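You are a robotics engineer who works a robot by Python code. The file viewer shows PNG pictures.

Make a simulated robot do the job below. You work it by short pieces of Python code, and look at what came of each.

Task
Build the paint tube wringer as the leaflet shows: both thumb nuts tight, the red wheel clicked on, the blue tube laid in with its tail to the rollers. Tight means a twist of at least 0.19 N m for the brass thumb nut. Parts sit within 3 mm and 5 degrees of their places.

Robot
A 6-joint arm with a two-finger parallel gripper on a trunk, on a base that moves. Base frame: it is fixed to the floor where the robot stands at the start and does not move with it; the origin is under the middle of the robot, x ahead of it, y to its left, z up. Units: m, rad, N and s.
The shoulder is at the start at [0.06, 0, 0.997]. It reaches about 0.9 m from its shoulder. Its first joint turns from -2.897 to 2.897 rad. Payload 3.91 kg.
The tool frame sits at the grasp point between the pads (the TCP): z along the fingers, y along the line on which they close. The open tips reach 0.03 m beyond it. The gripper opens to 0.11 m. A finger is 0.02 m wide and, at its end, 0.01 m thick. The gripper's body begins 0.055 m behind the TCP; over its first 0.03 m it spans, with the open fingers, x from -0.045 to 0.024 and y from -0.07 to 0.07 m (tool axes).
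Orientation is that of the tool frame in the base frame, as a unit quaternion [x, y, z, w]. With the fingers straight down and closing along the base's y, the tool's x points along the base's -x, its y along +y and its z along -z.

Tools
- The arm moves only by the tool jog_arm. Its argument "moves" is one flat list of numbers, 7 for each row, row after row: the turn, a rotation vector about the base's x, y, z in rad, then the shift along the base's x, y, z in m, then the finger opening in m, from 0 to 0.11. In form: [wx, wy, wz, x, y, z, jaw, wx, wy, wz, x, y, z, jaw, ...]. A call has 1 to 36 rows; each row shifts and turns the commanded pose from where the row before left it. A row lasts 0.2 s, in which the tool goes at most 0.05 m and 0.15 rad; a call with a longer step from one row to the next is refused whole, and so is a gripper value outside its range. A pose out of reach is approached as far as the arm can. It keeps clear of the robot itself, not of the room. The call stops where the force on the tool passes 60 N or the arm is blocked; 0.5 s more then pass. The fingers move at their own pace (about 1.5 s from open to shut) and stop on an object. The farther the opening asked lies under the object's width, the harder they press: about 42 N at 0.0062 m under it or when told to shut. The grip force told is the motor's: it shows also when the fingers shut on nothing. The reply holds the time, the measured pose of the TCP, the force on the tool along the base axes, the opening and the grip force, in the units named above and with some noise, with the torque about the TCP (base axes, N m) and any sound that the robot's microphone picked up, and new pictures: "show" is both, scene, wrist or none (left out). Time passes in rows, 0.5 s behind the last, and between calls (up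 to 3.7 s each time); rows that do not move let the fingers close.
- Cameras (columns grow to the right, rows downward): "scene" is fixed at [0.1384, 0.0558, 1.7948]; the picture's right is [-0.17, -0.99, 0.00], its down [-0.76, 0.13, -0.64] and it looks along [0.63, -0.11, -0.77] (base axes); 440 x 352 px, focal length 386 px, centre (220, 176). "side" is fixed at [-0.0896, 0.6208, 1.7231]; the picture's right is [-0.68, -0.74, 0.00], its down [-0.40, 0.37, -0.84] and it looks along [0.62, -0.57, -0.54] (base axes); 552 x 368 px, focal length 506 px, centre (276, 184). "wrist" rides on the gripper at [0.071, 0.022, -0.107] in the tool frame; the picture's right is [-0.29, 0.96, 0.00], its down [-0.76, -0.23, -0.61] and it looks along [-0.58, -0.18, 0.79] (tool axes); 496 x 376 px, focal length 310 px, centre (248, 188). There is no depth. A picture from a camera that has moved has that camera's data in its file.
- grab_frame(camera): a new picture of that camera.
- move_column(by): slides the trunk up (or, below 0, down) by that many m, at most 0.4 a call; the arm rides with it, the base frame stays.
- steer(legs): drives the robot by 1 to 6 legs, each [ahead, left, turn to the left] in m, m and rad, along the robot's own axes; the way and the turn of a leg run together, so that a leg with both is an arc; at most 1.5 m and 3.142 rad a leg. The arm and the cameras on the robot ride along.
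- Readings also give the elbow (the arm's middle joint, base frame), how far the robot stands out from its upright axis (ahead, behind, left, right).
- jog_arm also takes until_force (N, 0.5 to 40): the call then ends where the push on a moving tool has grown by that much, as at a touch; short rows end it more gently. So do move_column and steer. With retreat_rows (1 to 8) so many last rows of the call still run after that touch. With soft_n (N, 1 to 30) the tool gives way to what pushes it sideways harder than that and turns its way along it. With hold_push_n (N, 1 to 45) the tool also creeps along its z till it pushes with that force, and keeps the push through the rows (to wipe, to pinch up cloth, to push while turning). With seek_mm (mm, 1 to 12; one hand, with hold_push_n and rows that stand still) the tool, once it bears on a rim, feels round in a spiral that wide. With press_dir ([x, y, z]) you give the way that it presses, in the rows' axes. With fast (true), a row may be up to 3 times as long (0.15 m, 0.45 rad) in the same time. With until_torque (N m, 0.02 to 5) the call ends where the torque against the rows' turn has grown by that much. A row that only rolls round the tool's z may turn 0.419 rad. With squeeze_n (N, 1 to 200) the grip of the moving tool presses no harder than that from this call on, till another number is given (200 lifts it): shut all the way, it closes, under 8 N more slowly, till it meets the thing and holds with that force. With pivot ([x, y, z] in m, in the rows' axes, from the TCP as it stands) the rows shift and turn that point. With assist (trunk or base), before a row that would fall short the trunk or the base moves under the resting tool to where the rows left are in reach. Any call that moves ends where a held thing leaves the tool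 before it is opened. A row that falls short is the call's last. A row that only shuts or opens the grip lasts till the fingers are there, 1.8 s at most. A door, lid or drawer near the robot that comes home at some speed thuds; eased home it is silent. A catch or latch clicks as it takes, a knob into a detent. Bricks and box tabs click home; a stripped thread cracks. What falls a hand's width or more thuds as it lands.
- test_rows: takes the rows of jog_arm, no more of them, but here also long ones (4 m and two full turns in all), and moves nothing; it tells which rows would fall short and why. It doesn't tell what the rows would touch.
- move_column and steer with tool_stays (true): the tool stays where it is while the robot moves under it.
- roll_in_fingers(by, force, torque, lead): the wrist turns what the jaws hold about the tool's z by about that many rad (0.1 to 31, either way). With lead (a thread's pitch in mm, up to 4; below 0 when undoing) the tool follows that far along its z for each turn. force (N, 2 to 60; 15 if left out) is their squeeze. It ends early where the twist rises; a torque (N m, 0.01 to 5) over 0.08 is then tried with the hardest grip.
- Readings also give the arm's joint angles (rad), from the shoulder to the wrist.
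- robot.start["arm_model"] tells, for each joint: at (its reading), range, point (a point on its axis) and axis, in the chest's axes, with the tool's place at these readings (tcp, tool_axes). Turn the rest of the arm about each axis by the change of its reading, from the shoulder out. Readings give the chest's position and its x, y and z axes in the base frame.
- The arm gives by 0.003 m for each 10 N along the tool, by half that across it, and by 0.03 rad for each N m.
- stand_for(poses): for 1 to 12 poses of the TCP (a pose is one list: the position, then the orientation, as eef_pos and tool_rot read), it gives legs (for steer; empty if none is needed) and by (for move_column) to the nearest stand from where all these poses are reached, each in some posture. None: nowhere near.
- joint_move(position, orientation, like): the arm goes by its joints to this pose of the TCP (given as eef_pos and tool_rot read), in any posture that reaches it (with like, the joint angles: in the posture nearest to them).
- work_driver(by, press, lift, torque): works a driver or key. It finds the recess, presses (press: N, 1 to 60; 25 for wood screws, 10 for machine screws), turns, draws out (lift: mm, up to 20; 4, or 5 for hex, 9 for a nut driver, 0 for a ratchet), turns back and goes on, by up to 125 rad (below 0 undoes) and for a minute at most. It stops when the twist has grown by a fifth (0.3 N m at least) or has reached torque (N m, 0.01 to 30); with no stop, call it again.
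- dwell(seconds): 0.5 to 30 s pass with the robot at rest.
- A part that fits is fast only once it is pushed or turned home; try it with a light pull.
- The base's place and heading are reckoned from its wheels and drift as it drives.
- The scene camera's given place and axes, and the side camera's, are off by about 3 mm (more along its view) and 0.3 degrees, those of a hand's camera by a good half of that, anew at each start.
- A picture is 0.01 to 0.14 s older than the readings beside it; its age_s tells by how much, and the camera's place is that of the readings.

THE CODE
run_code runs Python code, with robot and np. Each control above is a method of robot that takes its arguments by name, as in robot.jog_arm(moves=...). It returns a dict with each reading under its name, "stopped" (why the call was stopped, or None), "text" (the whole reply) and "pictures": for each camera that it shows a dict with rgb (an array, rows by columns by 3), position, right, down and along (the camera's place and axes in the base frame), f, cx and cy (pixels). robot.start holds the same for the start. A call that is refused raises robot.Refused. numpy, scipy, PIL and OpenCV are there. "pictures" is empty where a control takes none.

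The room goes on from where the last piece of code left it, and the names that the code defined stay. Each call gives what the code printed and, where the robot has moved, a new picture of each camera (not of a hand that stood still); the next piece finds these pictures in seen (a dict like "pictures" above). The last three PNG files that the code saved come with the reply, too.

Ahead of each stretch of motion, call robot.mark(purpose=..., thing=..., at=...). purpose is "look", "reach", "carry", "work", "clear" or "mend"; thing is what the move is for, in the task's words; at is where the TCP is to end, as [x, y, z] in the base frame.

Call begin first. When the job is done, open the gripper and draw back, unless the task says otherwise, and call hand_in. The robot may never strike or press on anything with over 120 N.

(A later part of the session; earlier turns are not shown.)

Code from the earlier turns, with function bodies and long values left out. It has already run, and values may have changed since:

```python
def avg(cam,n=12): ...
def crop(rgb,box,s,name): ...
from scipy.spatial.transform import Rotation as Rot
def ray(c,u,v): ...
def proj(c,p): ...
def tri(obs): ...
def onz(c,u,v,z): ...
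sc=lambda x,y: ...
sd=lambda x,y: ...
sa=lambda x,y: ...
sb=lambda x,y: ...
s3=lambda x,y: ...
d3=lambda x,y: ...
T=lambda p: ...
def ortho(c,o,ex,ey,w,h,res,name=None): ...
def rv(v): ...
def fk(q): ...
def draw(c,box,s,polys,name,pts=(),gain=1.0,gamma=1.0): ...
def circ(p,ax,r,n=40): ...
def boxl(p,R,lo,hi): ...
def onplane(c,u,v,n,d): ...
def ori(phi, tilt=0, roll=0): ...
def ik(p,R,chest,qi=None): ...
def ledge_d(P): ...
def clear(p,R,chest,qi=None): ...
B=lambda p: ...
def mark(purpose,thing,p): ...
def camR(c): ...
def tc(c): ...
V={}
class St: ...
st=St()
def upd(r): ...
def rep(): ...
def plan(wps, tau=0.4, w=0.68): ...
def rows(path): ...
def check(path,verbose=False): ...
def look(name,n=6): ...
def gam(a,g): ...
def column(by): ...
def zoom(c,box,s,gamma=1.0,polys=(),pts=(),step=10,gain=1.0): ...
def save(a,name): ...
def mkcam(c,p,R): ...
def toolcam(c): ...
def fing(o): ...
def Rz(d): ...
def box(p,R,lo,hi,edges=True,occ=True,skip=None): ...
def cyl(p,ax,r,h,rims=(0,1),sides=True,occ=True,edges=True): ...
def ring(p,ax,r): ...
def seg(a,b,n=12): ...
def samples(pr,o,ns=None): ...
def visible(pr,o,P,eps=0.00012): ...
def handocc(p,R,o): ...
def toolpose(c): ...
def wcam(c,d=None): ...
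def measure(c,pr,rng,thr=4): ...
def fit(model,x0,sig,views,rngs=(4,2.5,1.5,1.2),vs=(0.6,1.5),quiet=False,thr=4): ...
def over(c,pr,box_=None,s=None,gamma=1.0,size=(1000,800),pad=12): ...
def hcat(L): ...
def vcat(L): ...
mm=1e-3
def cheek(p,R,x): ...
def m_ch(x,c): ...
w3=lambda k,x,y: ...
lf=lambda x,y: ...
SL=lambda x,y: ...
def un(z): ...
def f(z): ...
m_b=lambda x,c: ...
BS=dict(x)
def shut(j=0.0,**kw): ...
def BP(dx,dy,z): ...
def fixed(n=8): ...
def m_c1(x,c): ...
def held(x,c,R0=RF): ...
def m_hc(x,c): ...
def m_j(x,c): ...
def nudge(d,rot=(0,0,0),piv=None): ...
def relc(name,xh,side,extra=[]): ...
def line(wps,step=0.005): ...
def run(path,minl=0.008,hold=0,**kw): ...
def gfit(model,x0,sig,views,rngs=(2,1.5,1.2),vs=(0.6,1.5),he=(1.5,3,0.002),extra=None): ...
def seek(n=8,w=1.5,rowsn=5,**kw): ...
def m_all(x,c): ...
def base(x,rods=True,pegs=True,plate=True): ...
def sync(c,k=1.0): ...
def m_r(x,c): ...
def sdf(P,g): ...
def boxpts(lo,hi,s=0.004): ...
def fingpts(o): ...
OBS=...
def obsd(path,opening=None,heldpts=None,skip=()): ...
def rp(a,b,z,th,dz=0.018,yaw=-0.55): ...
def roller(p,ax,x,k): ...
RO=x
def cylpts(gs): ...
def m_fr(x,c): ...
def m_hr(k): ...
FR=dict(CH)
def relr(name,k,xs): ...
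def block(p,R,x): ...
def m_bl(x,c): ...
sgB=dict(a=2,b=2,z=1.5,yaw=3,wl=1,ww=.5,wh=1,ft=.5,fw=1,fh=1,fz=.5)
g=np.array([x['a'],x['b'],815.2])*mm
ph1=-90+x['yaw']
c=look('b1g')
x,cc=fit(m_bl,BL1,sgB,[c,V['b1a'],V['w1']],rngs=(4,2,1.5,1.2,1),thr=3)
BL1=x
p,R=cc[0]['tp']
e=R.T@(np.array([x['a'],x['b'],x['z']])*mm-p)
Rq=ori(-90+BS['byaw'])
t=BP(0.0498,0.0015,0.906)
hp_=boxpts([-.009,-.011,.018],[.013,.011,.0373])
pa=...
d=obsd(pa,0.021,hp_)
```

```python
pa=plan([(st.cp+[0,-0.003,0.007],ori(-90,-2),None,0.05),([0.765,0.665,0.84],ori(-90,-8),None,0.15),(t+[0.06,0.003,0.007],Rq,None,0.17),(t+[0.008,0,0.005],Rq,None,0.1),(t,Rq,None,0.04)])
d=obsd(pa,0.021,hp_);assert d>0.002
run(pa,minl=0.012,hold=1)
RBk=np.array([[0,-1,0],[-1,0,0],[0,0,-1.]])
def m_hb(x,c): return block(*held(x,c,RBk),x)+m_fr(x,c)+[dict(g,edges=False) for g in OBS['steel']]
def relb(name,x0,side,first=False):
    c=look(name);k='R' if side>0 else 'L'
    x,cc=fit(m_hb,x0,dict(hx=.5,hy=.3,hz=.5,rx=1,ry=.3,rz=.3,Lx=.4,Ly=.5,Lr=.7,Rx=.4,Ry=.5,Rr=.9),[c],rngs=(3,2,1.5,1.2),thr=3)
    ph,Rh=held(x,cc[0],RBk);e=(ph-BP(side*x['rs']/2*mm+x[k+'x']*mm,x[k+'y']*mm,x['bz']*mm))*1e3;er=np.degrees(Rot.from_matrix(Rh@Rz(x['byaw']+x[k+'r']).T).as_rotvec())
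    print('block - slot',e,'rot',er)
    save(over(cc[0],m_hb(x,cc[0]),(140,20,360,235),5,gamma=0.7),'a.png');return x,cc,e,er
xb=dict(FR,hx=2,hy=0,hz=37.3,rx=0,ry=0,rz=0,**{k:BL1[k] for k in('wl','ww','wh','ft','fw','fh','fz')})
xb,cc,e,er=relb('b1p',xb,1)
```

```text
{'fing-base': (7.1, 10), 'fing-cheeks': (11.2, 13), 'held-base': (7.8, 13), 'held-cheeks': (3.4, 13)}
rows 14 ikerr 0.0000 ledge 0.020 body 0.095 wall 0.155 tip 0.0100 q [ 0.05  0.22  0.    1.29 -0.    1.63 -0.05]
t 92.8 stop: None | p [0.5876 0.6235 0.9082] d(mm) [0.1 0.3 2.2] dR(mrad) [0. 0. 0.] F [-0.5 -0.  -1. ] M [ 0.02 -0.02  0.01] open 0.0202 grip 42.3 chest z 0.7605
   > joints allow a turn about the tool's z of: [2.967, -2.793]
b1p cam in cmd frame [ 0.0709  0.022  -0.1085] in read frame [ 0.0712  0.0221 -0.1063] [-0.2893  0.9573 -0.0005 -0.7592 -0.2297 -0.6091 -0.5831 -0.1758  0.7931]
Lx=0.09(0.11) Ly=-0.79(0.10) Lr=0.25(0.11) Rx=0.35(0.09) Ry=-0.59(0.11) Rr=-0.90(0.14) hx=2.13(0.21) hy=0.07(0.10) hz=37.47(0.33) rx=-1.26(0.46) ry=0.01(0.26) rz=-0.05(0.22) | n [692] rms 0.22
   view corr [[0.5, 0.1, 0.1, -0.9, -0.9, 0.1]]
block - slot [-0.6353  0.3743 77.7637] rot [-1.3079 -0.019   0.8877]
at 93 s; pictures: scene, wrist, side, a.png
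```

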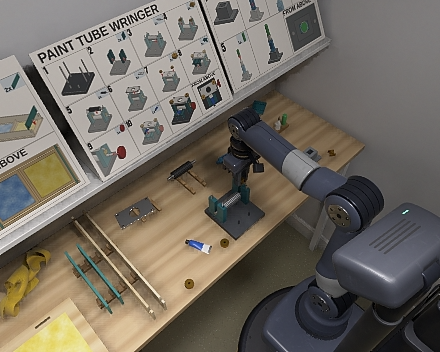

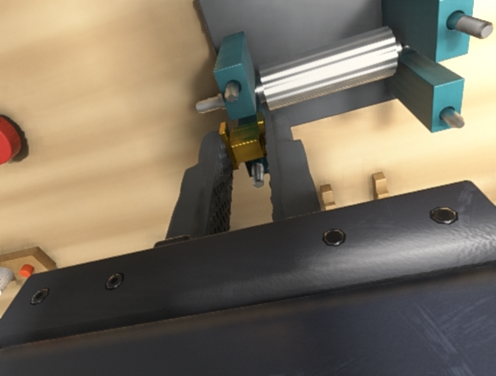

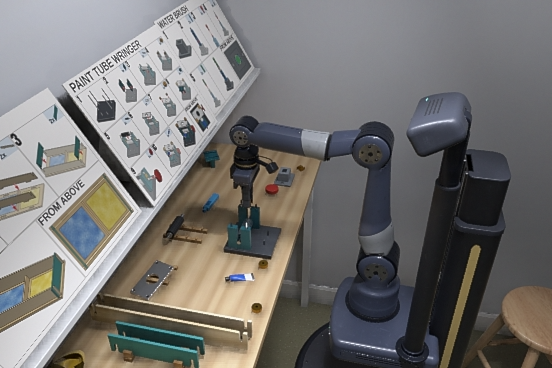

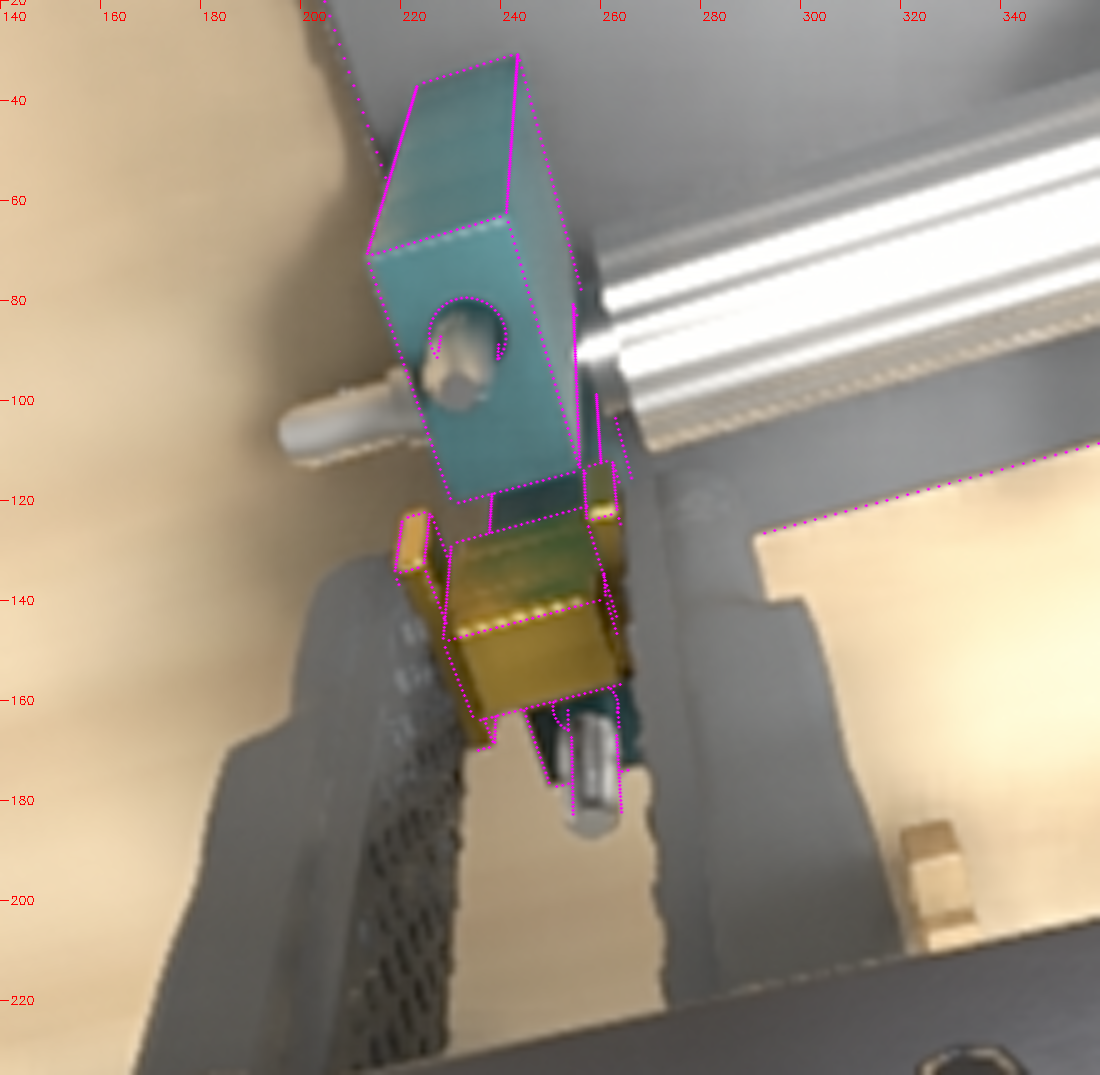

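```python
p,R=nudge([0.62,-0.35,-2.5],[0,0,-0.7],[2.1,0,37.4])
run(line([(p,R),(p-[0,0,0.002],R),(p-[0,0,0.047],R)]),until_force=4)
xb,cc,e,er=relb('b1p2',xb,1)
```

```text
rows 12 ikerr 0.0000 ledge 0.050 body 0.134 wall 0.259 tip 0.0495 q [ 0.05  0.24  0.    1.42  0.    1.48 -0.05]
t 95.8 stop: stopped in row 12: the force on the tool changed by as much as was asked; the commanded pose now lies on the row's line, as far along as the tool got | p [0.5883 0.6228 0.8645] d(mm) [ 0.2 -0.1 -0. ] dR(mrad) [ 1.9 -0.6  4. ] F [-1.1  0.6  2.1] M [ 0.01  0.03 -0.01] open 0.0202 grip 42.6 chest z 0.7616
   > joints allow a turn about the tool's z of: [2.967, -2.967]
   > stopped in row 12: the force on the tool changed by as much as was asked; the commanded pose now lies on the row's line, as far along as the tool got
b1p2 cam in cmd frame [ 0.0714  0.02   -0.1067] in read frame [ 0.0711  0.0203 -0.1068] [-0.2868  0.958  -0.0012 -0.7595 -0.2281 -0.6092 -0.5839 -0.1737  0.793 ]
Lx=-0.11(0.16) Ly=-0.97(0.13) Lr=0.23(0.12) Rx=0.20(0.11) Ry=-0.21(0.15) Rr=-0.73(0.11) hx=2.14(0.30) hy=0.05(0.11) hz=37.45(0.43) rx=-1.23(0.76) ry=0.12(0.27) rz=-0.17(0.27) | n [496] rms 0.18
   view corr [[0.1, 0.2, 0.4, -1.1, 0.1, -0.4]]
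block - slot [ 0.6144 -0.6334 34.5966] rot [-1.2268  0.1549  0.0615]
at 96 s; pictures: scene, wrist, side, a.png
```

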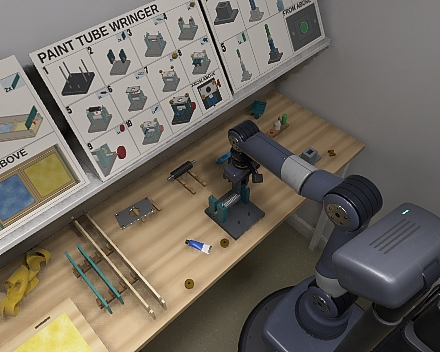

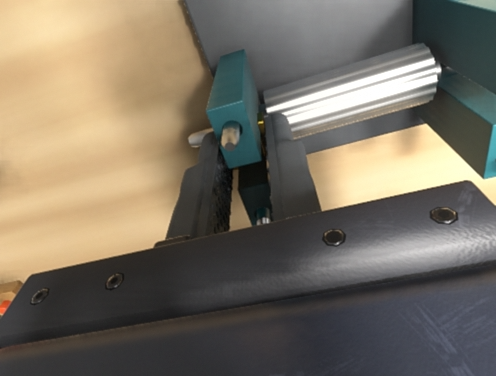

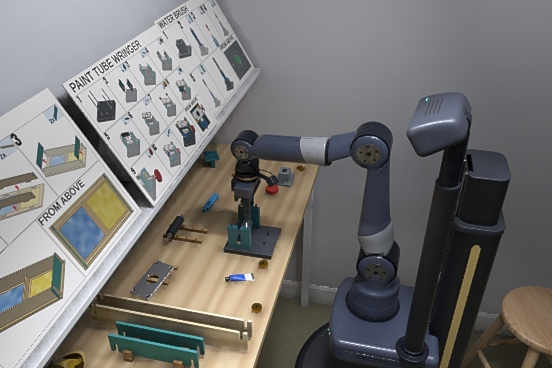

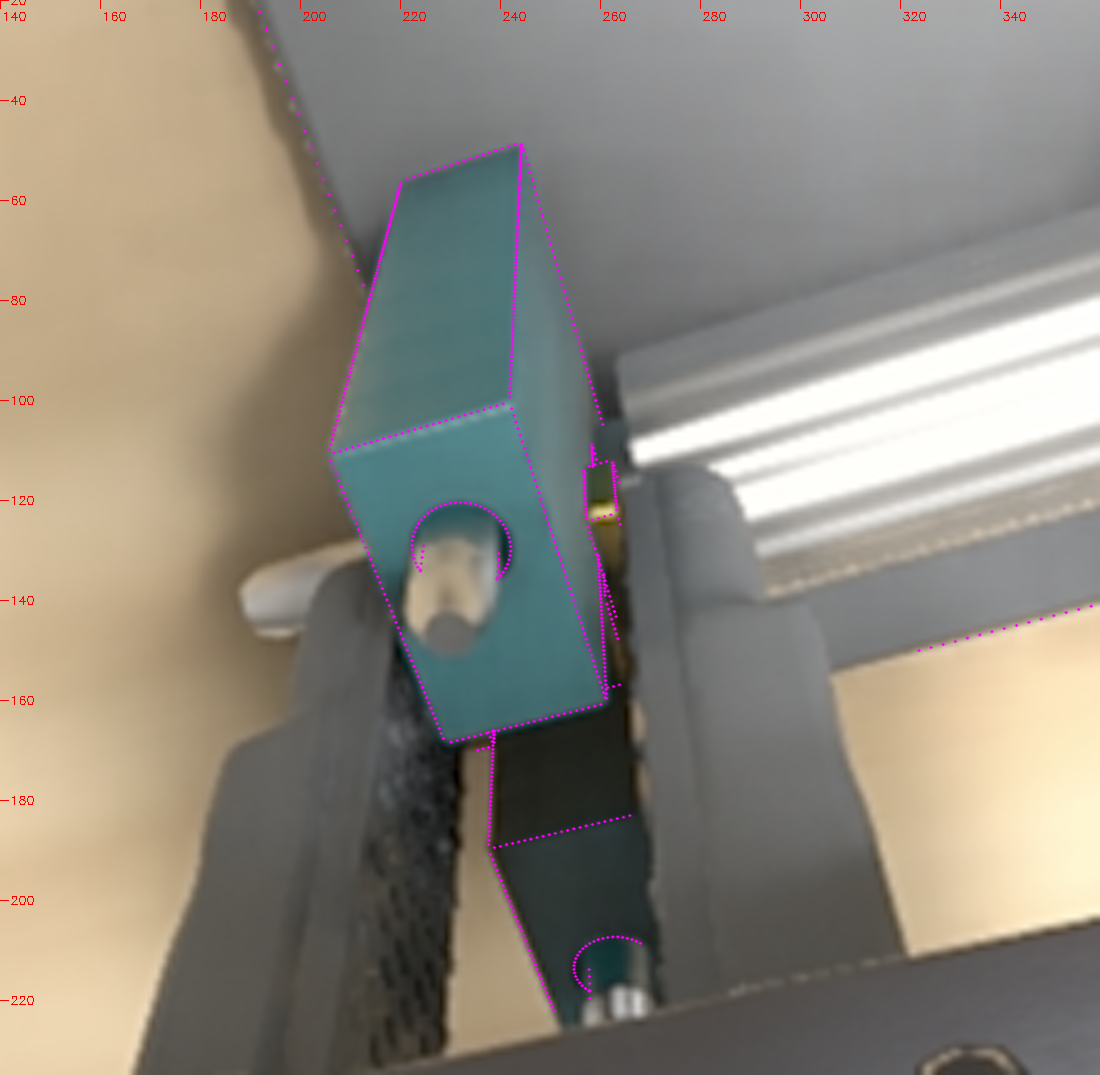

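```python
FR.update({k:xb[k] for k in('Lx','Ly','Lr','Rx','Ry','Rr')})
sync(cc[0],0.6)
x,c_=fit(m_bl,dict(BL1,a=963.6,b=535,yaw=54),dict(a=2,b=2,yaw=5),[V['w1']],rngs=(2,1.5,1),thr=3);BL2=x
mark('clear','brass spacer block',st.cp+[0,0,0.06])
run([(st.cp+[0,0,0.001],st.cR,0.034),(st.cp+[0,0,0.001],st.cR,0.034)])
c=look('b1r');save(zoom(wcam(c),(220,80,300,180),8,0.6),'b.png')
g=np.array([x['a'],x['b'],816])*mm;Rg=ori(-90+x['yaw'])
pa=plan([(st.cp+[0,0,0.05],None,None,0.12),([0.66,0.615,0.925],ori(-80),None,0.2),(g+[-0.02,0,0.07],Rg,None,0.22),(g+[0,0,0.03],Rg,None,0.12)])
d=obsd(pa);assert d>0.001
mark('reach','second brass spacer block',g)
run(pa)
c=look('b2a')
x,cc=fit(m_bl,BL2,dict(a=2,b=2,yaw=4,z=1),[c,V['w1']],rngs=(4,2,1.5,1),thr=3);BL2=x
save(hcat([over(c,m_bl(x,c),size=(740,740),gamma=0.7,pad=10) for c in cc]),'a.png')
a,b=fixed();save(hcat([zoom(a,(205,165,265,225),11,0.7),zoom(b,(220,190,280,250),11,0.7)]),'c.png')
```

```text
sync [0.2842 0.1403 0.731 ] [0.069  0.1425 3.4683]
a=964.16(0.87) b=534.17(0.80) yaw=55.14(1.13) | n [61] rms 0.25
   view corr [[-0.1, 0.1, -0.0, 0.2, 0.2, 0.1]]
rows 2 ikerr 0.0000 ledge 0.054 body 0.144 wall 0.259 tip 0.0589 q [ 0.05  0.24  0.    1.4   0.    1.51 -0.05]
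t 96.3 stop: None | p [0.5879 0.6232 0.865 ] d(mm) [-0.4  0.2 -0.9] dR(mrad) [-0.  -0.1  1.9] F [1.7 0.2 0.5] M [ 0.    0.02 -0.04] open 0.034 grip 0.1 chest z 0.7617
   > joints allow a turn about the tool's z of: [2.967, -2.967]
b1r cam in cmd frame [ 0.0719  0.0204 -0.1057] in read frame [ 0.072   0.0202 -0.1066] [-0.2893  0.9572 -0.0008 -0.76   -0.2303 -0.6078 -0.5819 -0.1752  0.7941]
{'fing-base': (12.4, 2), 'fing-cheeks': (9.3, 0), 'fing-steel': (8.8, 0)}
rows 15 ikerr 0.0000 ledge 0.051 body 0.124 wall 0.259 tip 0.0390 q [ 0.91  0.55  0.    1.03  0.    1.55 -1.89]
t 100.5 stop: None | p [0.9636 0.5349 0.845 ] d(mm) [-0.6  0.7 -1. ] dR(mrad) [-4.3  1.2 -6.1] F [ 0.8 -0.4  0. ] M [-0.01  0.02  0.03] open 0.034 grip 0.2 chest z 0.7619
   > joints allow a turn about the tool's z of: [4.887, -1.047]
b2a cam in cmd frame [ 0.0714  0.0211 -0.1053] in read frame [ 0.0726  0.0213 -0.1061] [-0.2947  0.9557 -0.0024 -0.7586 -0.2355 -0.6075 -0.581  -0.1772  0.7944]
a=965.25(0.51) b=533.82(0.50) z=777.02(0.63) yaw=56.37(0.34) | n [167, 60] rms 0.25
   view corr [[-0.3, 0.1, 0.1, 0.0, 0.2, -0.1], [0.2, -0.1, 0.1, -0.2, -0.6, 0.0]]
at 100 s; pictures: scene, wrist, side, b.png, a.png, c.png
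```

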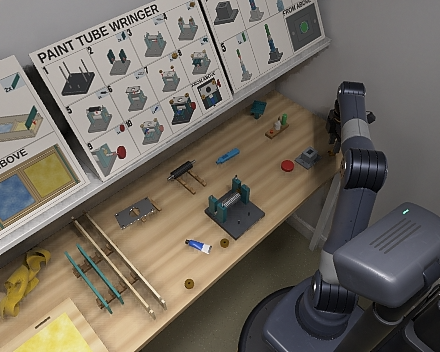

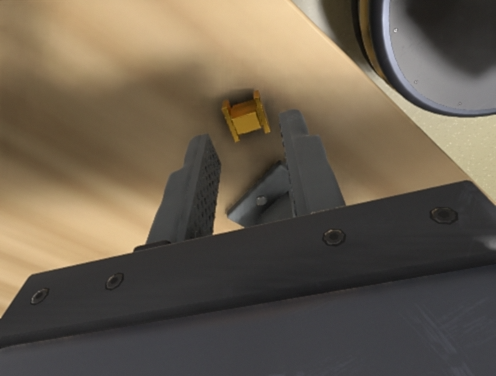

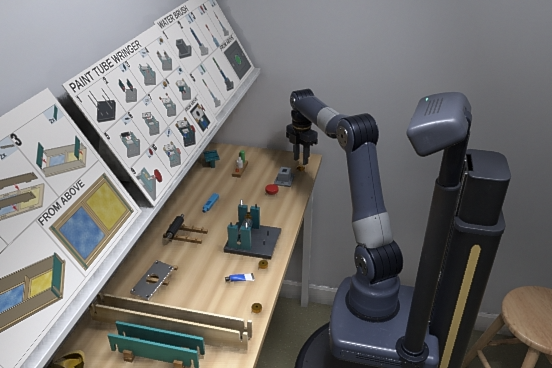

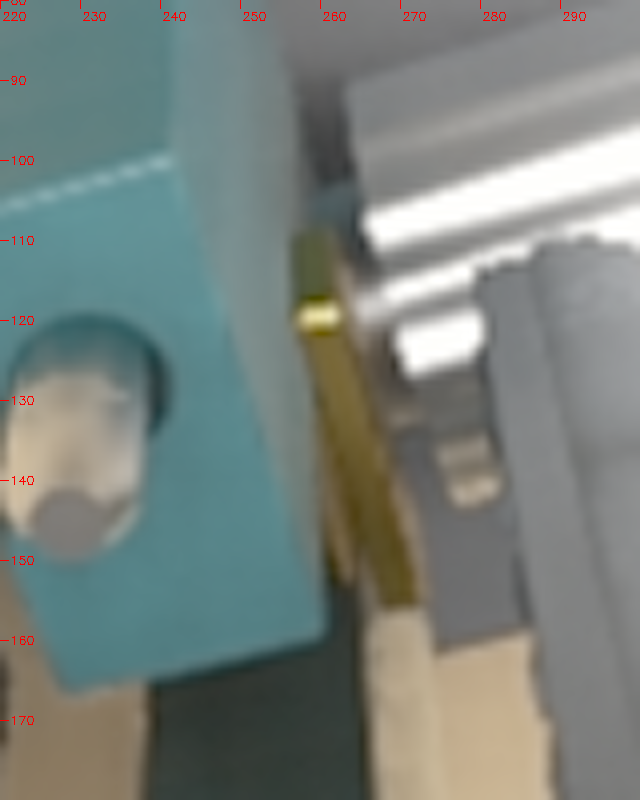

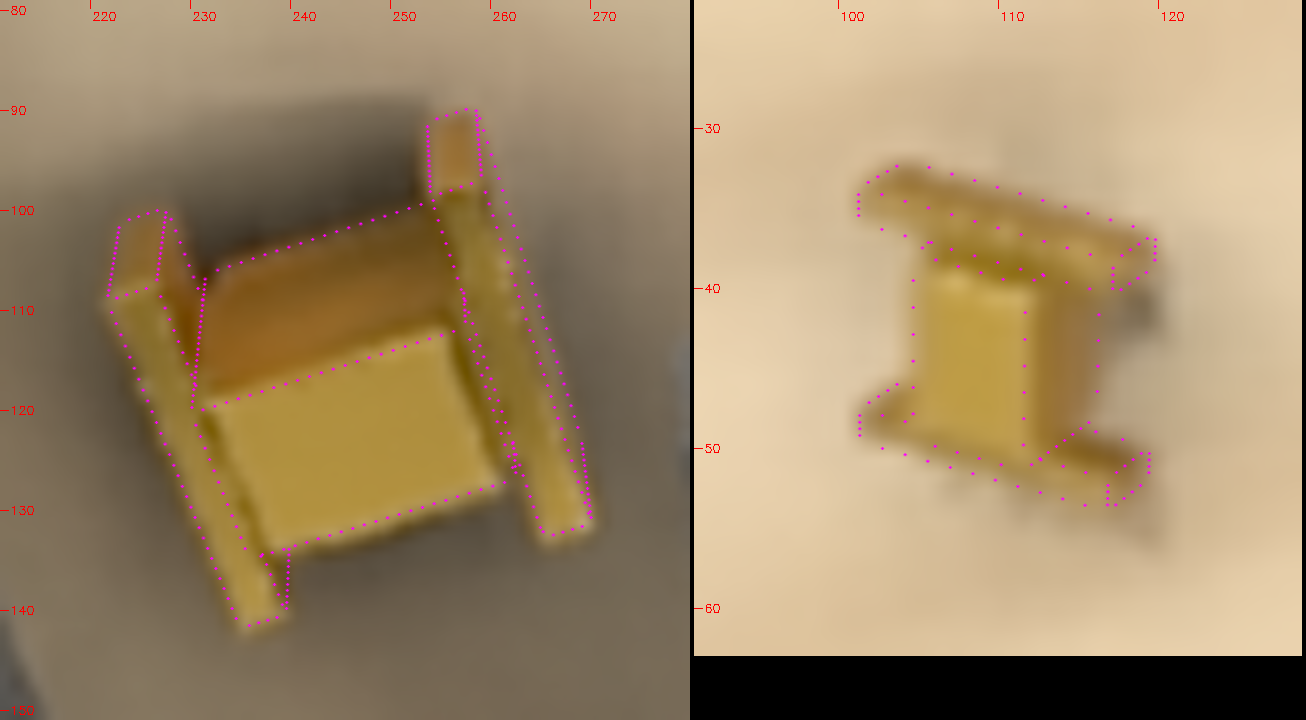

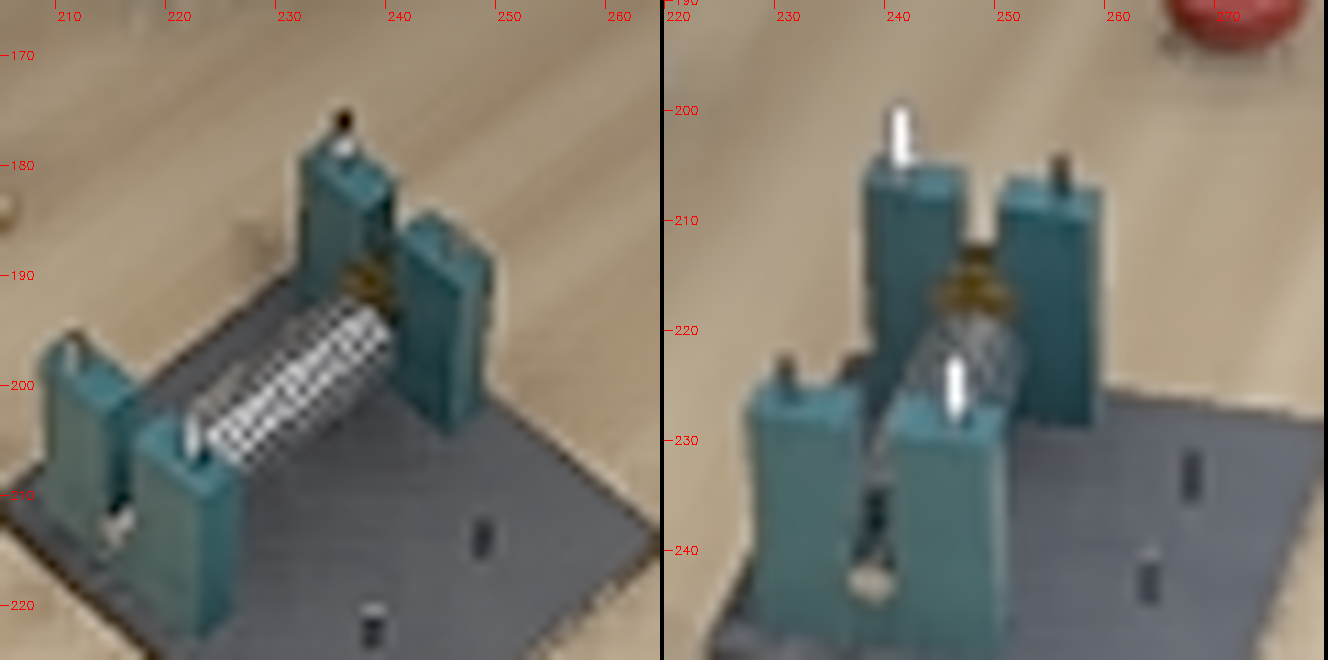

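```python
sync(cc[0],0.6)
g=np.array([x['a'],x['b'],816])*mm;Rg=ori(-90+x['yaw'])
run(plan([(g,Rg,None,0.06)]))
shut(0.0)
assert 0.018<st.r['opening']<0.024
t=BP(-0.0498,-0.0008,0.908)
hp_=boxpts([-.011,-.011,.02],[.011,.011,.0395])
pa=plan([(st.cp+[0,0,0.04],None,None,0.12),([0.88,0.55,0.915],ori(-50),None,0.2),([0.62,0.615,0.94],Rq,None,0.22),(t+[0.04,0,0.025],Rq,None,0.17),(t+[0.005,0,0.008],Rq,None,0.1),(t,Rq,None,0.04)])
d=obsd(pa,0.021,hp_);assert d>0.002
mark('carry','second brass spacer block',BP(-0.0498,-0.0008,0.865))
run(pa,hold=1)
xb.update(hx=0,hy=0,hz=39,rx=0,ry=0,rz=0)
c=look('b2p')
xb,cc=fit(lambda x,c:block(*held(x,c,RBk),x),xb,dict(hx=1.5,hy=.3,hz=1),[c],rngs=(4,2,1.5),thr=3)
xb,cc,e,er=relb('b2p',xb,-1)
```

```text
sync [-0.5972  0.1185 -0.8229] [-3.5419  1.0396 -5.3619]
rows 5 ikerr 0.0000 ledge 0.136 body 0.094 wall 0.322 tip 0.0090 q [ 0.91  0.56  0.    1.11 -0.    1.47 -1.91]
t 101.8 stop: None | p [0.9652 0.5352 0.8156] d(mm) [-0.   1.4 -0.4] dR(mrad) [-0.   0.  -0.7] F [0.5 0.  0.4] M [-0.01  0.03 -0.01] open 0.034 grip 0.1 chest z 0.7619
   > joints allow a turn about the tool's z of: [4.887, -1.047]
t 102.6 stop: None | p [0.9641 0.5342 0.817 ] d(mm) [-1.2  0.3  1. ] dR(mrad) [-0.   0.   6.3] F [-0.1  0.7  0.3] M [-0.02 -0.01  0.01] open 0.0202 grip 41.8 chest z 0.7619
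   > mean force: [0.26, -0.13, 0.35]
   > joints allow a turn about the tool's z of: [4.887, -1.047]
{'fing-base': (9.7, 16), 'fing-cheeks': (13.1, 18), 'held-base': (7.5, 18), 'held-cheeks': (3.2, 18)}
rows 19 ikerr 0.0000 ledge 0.051 body 0.100 wall 0.261 tip 0.0148 q [-0.21  0.24  0.    1.27 -0.    1.63  0.2 ]
t 107.7 stop: None | p [0.4881 0.6223 0.9097] d(mm) [0.2 0.4 1.7] dR(mrad) [-2.5 -1.3  0. ] F [-0.5 -0.7 -0.1] M [0.   0.02 0.  ] open 0.0202 grip 41.9 chest z 0.7624
   > joints allow a turn about the tool's z of: [2.793, -3.142]
b2p cam in cmd frame [ 0.0705  0.022  -0.1064] in read frame [ 0.0712  0.022  -0.1046] [-0.2904  0.9569  0.0028 -0.761  -0.2291 -0.6069 -0.5802 -0.1784  0.7947]
hx=0.12(0.30) hy=-0.07(0.11) hz=39.70(0.57) | n [114] rms 0.31
   view corr [[0.0, -0.0, -0.0, 0.0, -0.0, 0.0]]
b2p cam in cmd frame [ 0.0705  0.022  -0.1064] in read frame [ 0.0712  0.022  -0.1046] [-0.2904  0.9569  0.0028 -0.761  -0.2291 -0.6069 -0.5802 -0.1784  0.7947]
Lx=-0.06(0.07) Ly=-0.47(0.12) Lr=0.26(0.10) Rx=0.30(0.11) Ry=0.01(0.08) Rr=-1.15(0.12) hx=-0.01(0.21) hy=-0.10(0.10) hz=39.72(0.40) rx=0.52(0.41) ry=-0.05(0.27) rz=0.05(0.24) | n [820] rms 0.22
   view corr [[0.0, 0.5, 0.3, -1.1, -0.7, 0.6]]
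block - slot [-0.1611  0.4417 76.4032] rot [ 0.2891 -0.1934 -0.1729]
at 108 s; pictures: scene, wrist, side, a.png
```

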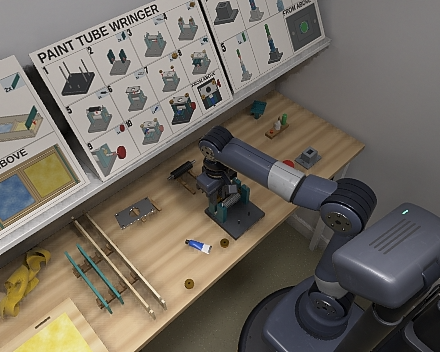

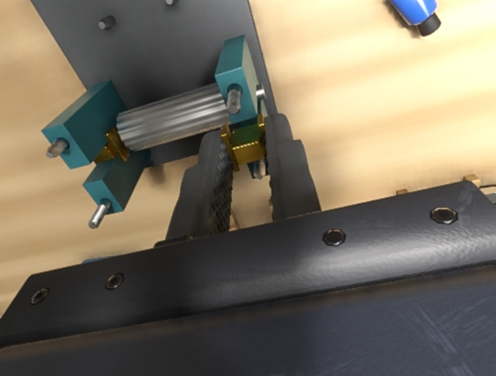

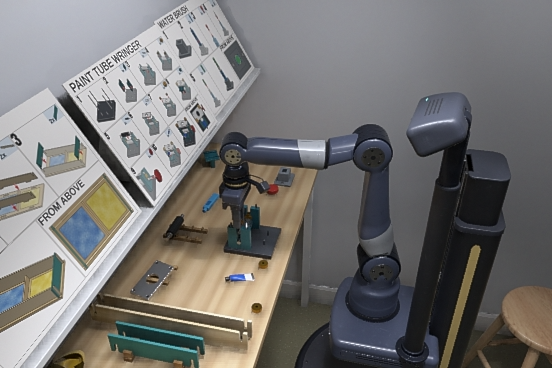

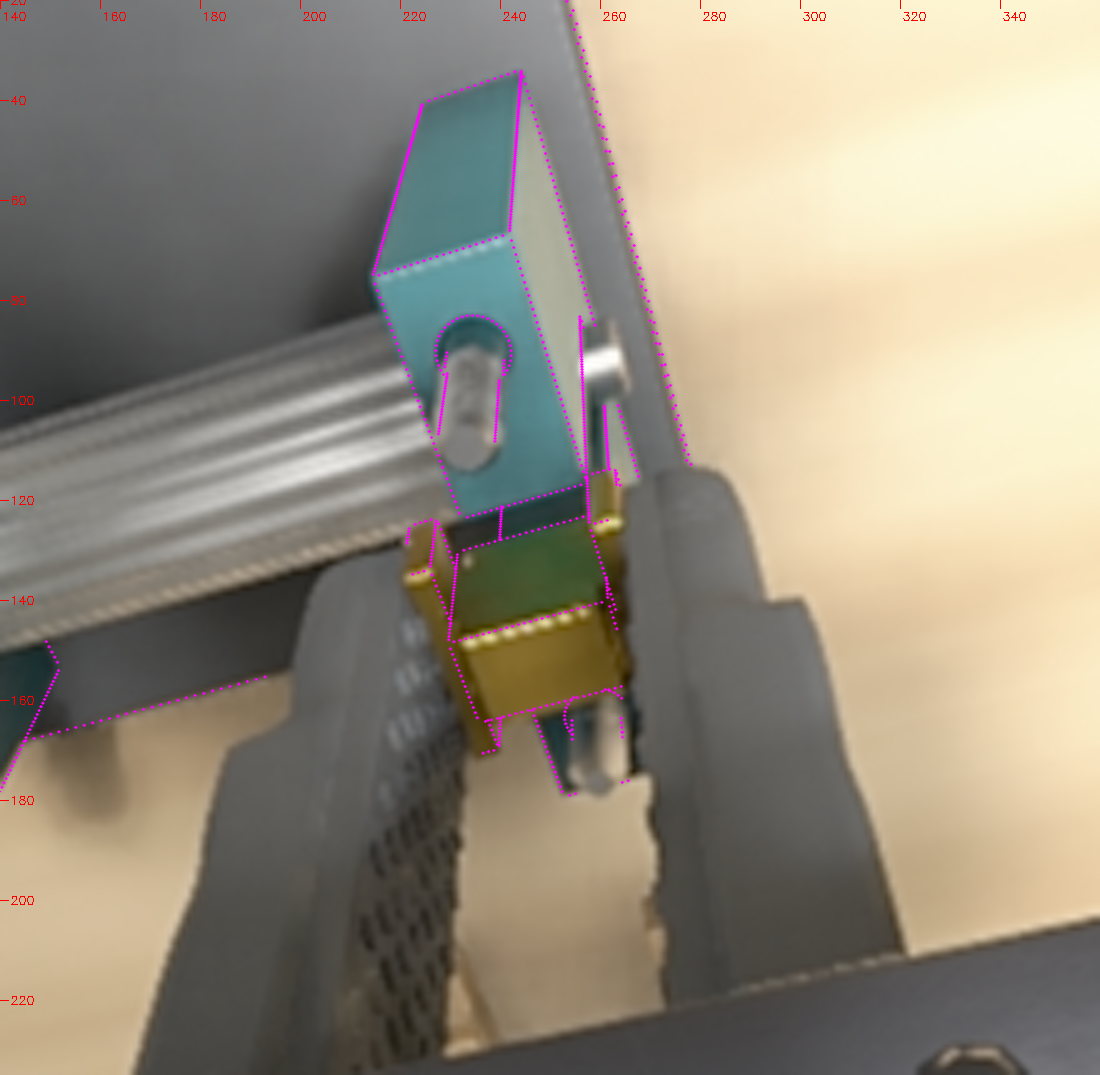

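```python
p,R=nudge([0.1,-0.15,-1.5],[0,0,0.1],[0,0,39.7])
run(line([(p,R),(p-[0,0,0.002],R),(p-[0,0,0.046],R)]),until_force=4)
xb,cc,e,er=relb('b2p2',xb,-1)
```

```text
rows 11 ikerr 0.0000 ledge 0.051 body 0.139 wall 0.261 tip 0.0535 q [-0.2   0.25  0.    1.4   0.    1.49  0.2 ]
t 109.2 stop: stopped in row 5: the force on the tool changed by as much as was asked; the commanded pose now lies on the row's line, as far along as the tool got | p [0.4879 0.6214 0.9005] d(mm) [-0.1 -0.3 -0. ] dR(mrad) [-2.5 -1.3 -1.7] F [-0.7  0.2 -0.5] M [ 0.03 -0.01  0.02] open 0.0202 grip 42.2 chest z 0.7623
   > joints allow a turn about the tool's z of: [2.793, -3.142]
   > stopped in row 5: the force on the tool changed by as much as was asked; the commanded pose now lies on the row's line, as far along as the tool got
b2p2 cam in cmd frame [ 0.0717  0.0209 -0.1062] in read frame [ 0.0717  0.0206 -0.106 ] [-0.2907  0.9568  0.0036 -0.7603 -0.2287 -0.608  -0.5809 -0.1795  0.7939]
Lx=-0.06(0.07) Ly=-0.65(0.11) Lr=0.21(0.10) Rx=0.40(0.11) Ry=0.11(0.08) Rr=-1.13(0.12) hx=-0.17(0.23) hy=-0.10(0.11) hz=39.78(0.41) rx=0.90(0.53) ry=-0.11(0.28) rz=0.21(0.23) | n [825] rms 0.23
   view corr [[-0.9, 0.3, 0.7, -1.1, -0.5, -0.9]]
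block - slot [-0.4988 -0.4314 68.3116] rot [ 0.6958 -0.28    0.0015]
at 109 s; pictures: scene, wrist, side, a.png
```

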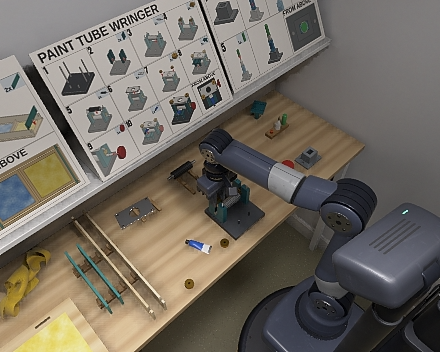

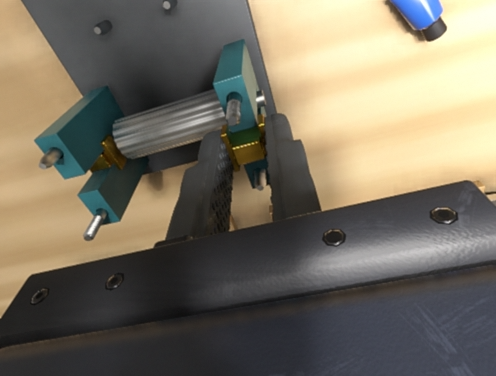

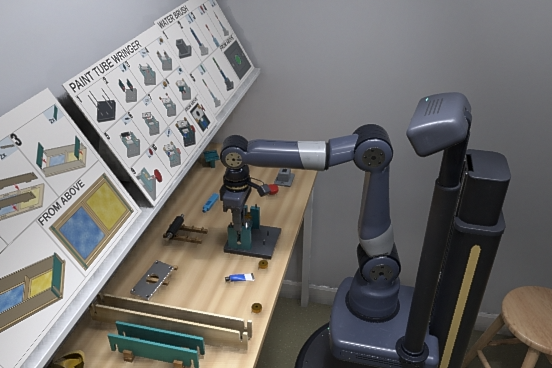

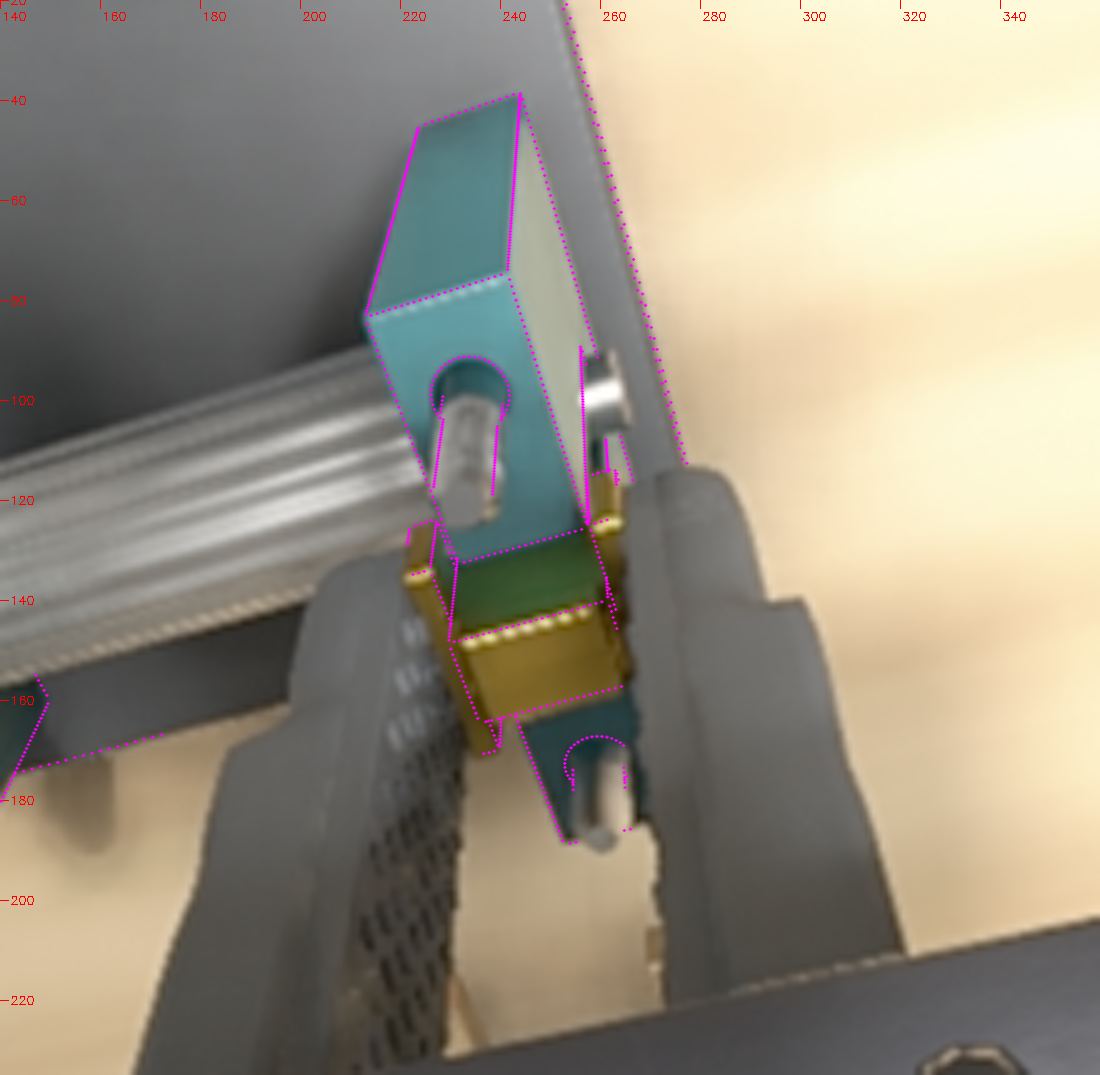

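```python
p,R=nudge([0.7,0.3,0.3])
run(line([(p,R),(p-[0,0,0.002],R),(p-[0,0,0.040],R)]),until_force=4)
xb,cc,e,er=relb('b2p3',xb,-1)
```

```text
rows 10 ikerr 0.0000 ledge 0.051 body 0.139 wall 0.261 tip 0.0538 q [-0.2   0.25  0.    1.4   0.    1.49  0.19]
t 111.8 stop: stopped in row 10: the force on the tool changed by as much as was asked; the commanded pose now lies on the row's line, as far along as the tool got | p [0.4877 0.6212 0.8649] d(mm) [-1.  -0.8 -0. ] dR(mrad) [-2.5 -1.3 -1.7] F [-0.9  0.3  0.2] M [ 0.03 -0.01 -0.01] open 0.0202 grip 41.9 chest z 0.7623
   > joints allow a turn about the tool's z of: [2.793, -3.142]
   > stopped in row 10: the force on the tool changed by as much as was asked; the commanded pose now lies on the row's line, as far along as the tool got
b2p3 cam in cmd frame [ 0.0728  0.022  -0.107 ] in read frame [ 0.0723  0.0207 -0.1068] [-0.2904  0.9569  0.0028 -0.7608 -0.229  -0.6072 -0.5804 -0.1784  0.7946]
Lx=-0.32(0.07) Ly=-0.70(0.09) Lr=0.30(0.09) Rx=0.37(0.12) Ry=0.21(0.08) Rr=-1.01(0.12) hx=-0.15(0.28) hy=-0.19(0.13) hz=39.84(0.45) rx=0.90(0.76) ry=-0.08(0.28) rz=0.18(0.29) | n [767] rms 0.23
   view corr [[-0.1, 1.1, 0.1, -1.2, -1.7, -0.6]]
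block - slot [ 0.3043 -0.1909 32.4447] rot [ 0.6696 -0.2884 -0.1001]
at 112 s; pictures: scene, wrist, side, a.png
```

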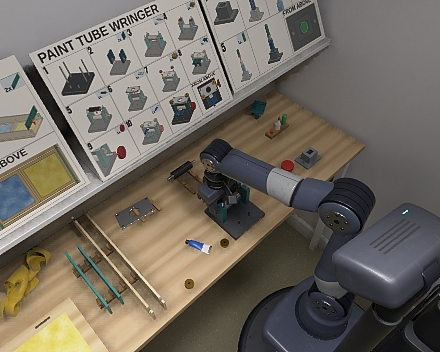

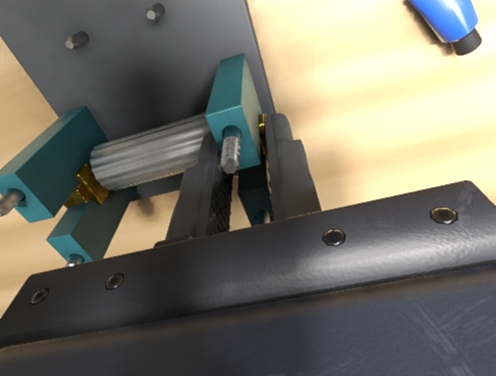

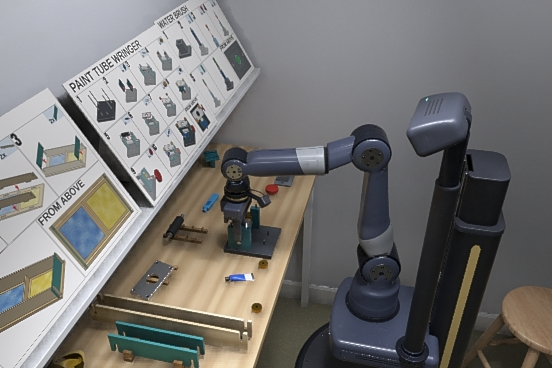

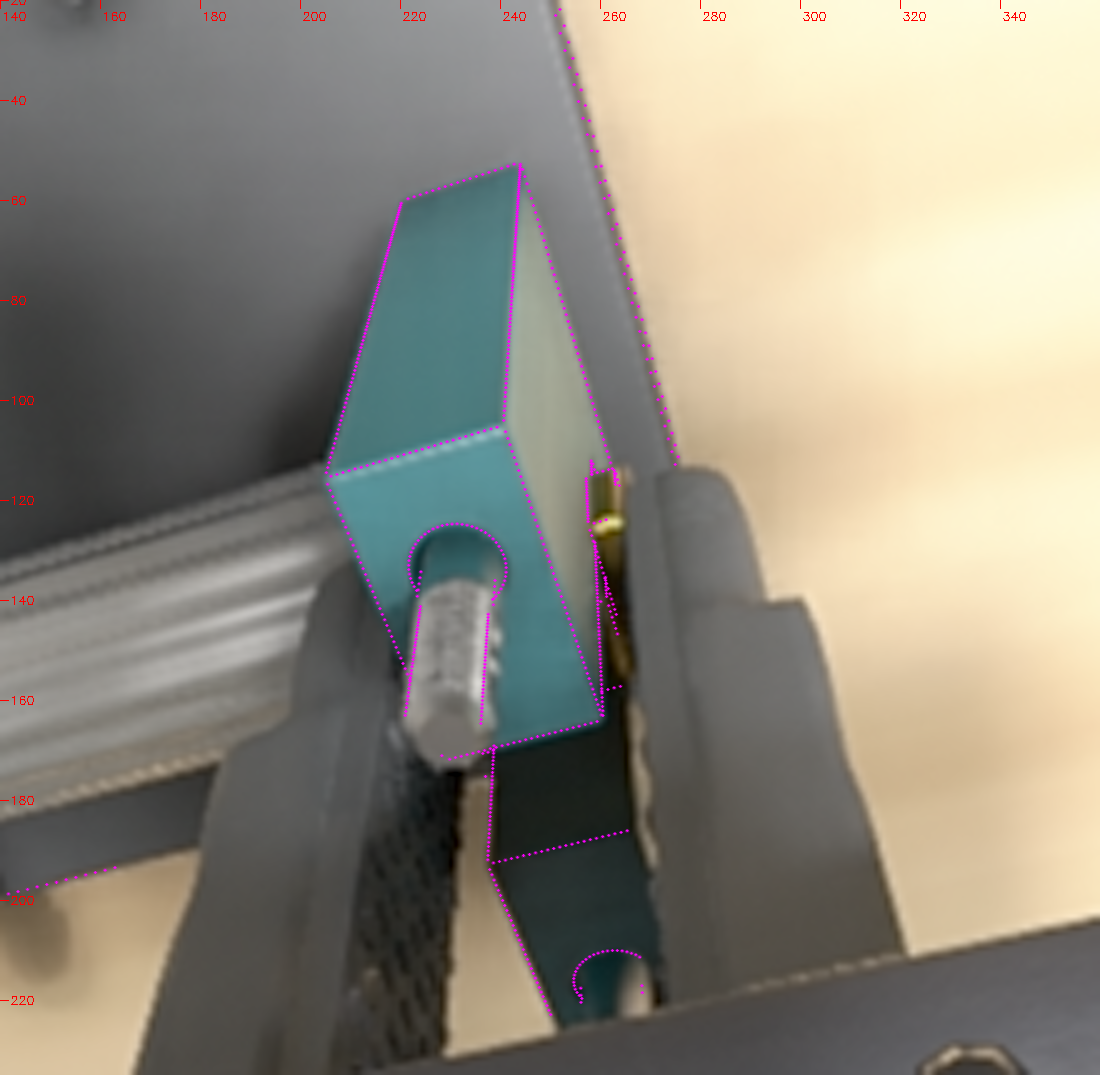

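```python
FR.update({k:xb[k] for k in('Lx','Ly','Lr','Rx','Ry','Rr')})
sync(cc[0],0.6)
mark('clear','second brass spacer block',st.cp+[0,0,0.06])
run([(st.cp+[0,0,0.001],st.cR,0.034),(st.cp+[0,0,0.001],st.cR,0.034)])
a_,b_,z_=RO['ka']*mm,RO['kb']*mm,RO['kz']*mm
pa=plan([(st.cp+[0,0,0.065],None,None,0.12),([0.50,0.66,0.935],rv([0.2,0,0])@ori(-135),0.046,0.15),(*rp(a_,0.745,0.88,28),None,0.15),(*rp(a_,b_-0.01,z_+0.032,30),None,0.12)])
d=obsd(pa);assert d>0.001
mark('reach','black roller',[a_,b_,z_+0.018])
run(pa,minl=0.012)
c=look('ka')
def m_k(x,c): return roller(np.array([x['ka'],x['kb'],x['kz']])*mm,Rz(x['kyaw'])[:,0],x,'k')
RO.update(jr=5,kr=13.9,kL=76,kjl=22,kjl2=22)
x,cc=fit(m_k,RO,dict(ka=1,kb=1,kz=1,kyaw=.5,kL=.5,kr=.2,kjl=.5,kjl2=.5),[c,V['sg'],V['c1a']],rngs=(3,2,1.5,1.2));RO=x
save(over(cc[0],m_k(RO,cc[0]),gamma=0.7,pad=30),'a.png')
```

```text
sync [-1.1889 -0.2248  0.5683] [-4.0418 -3.5809 -1.4181]
rows 2 ikerr 0.0000 ledge 0.052 body 0.144 wall 0.261 tip 0.0592 q [-0.21  0.25  0.    1.38 -0.    1.51  0.2 ]
t 112.3 stop: None | p [0.4875 0.6208 0.8644] d(mm) [-0.4 -1.1 -1.8] dR(mrad) [-0.1  0.8 -0.9] F [ 0.7 -0.7 -0.3] M [-0.01 -0.01  0.  ] open 0.0343 grip 0.1 chest z 0.7624
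   > joints allow a turn about the tool's z of: [2.793, -3.142]
{'fing-cheeks': (9.6, 0), 'fing-black': (14.1, 20), 'fing-steel': (9.2, 0)}
rows 21 ikerr 0.0000 ledge 0.013 body 0.087 wall 0.080 tip 0.0318 q [-0.1   0.5   0.    1.18 -0.05  0.94  1.68]
t 117.0 stop: None | p [0.5264 0.814  0.8511] d(mm) [ 1.4 -0.9 -0.1] dR(mrad) [-3.8 -5.4 -0. ] F [-0.  -0.4  0.1] M [0.   0.   0.02] open 0.0458 grip 0.1 chest z 0.7624
   > joints allow a turn about the tool's z of: [1.222, -4.538]
ka cam in cmd frame [ 0.0698  0.0213 -0.1073] in read frame [ 0.0707  0.0219 -0.1074] [-0.2897  0.9571  0.0021 -0.7575 -0.228  -0.6116 -0.585  -0.1789  0.791 ]
ka=524.91(0.44) kb=833.41(0.38) kz=803.99(0.48) kyaw=-0.79(0.08) kL=75.76(0.28) kr=13.80(0.06) kjl=22.03(0.12) kjl2=22.20(0.22) | n [237, 121, 129] rms 0.26
   view corr [[-0.1, 0.0, -0.6, -0.1, 0.1, 0.6], [0.3, 0.1, 0.0, 0.0, 0.2, 0.3], [-0.1, 0.1, 0.4, 0.4, -0.4, -0.6]]
at 117 s; pictures: scene, wrist, side, a.png
```

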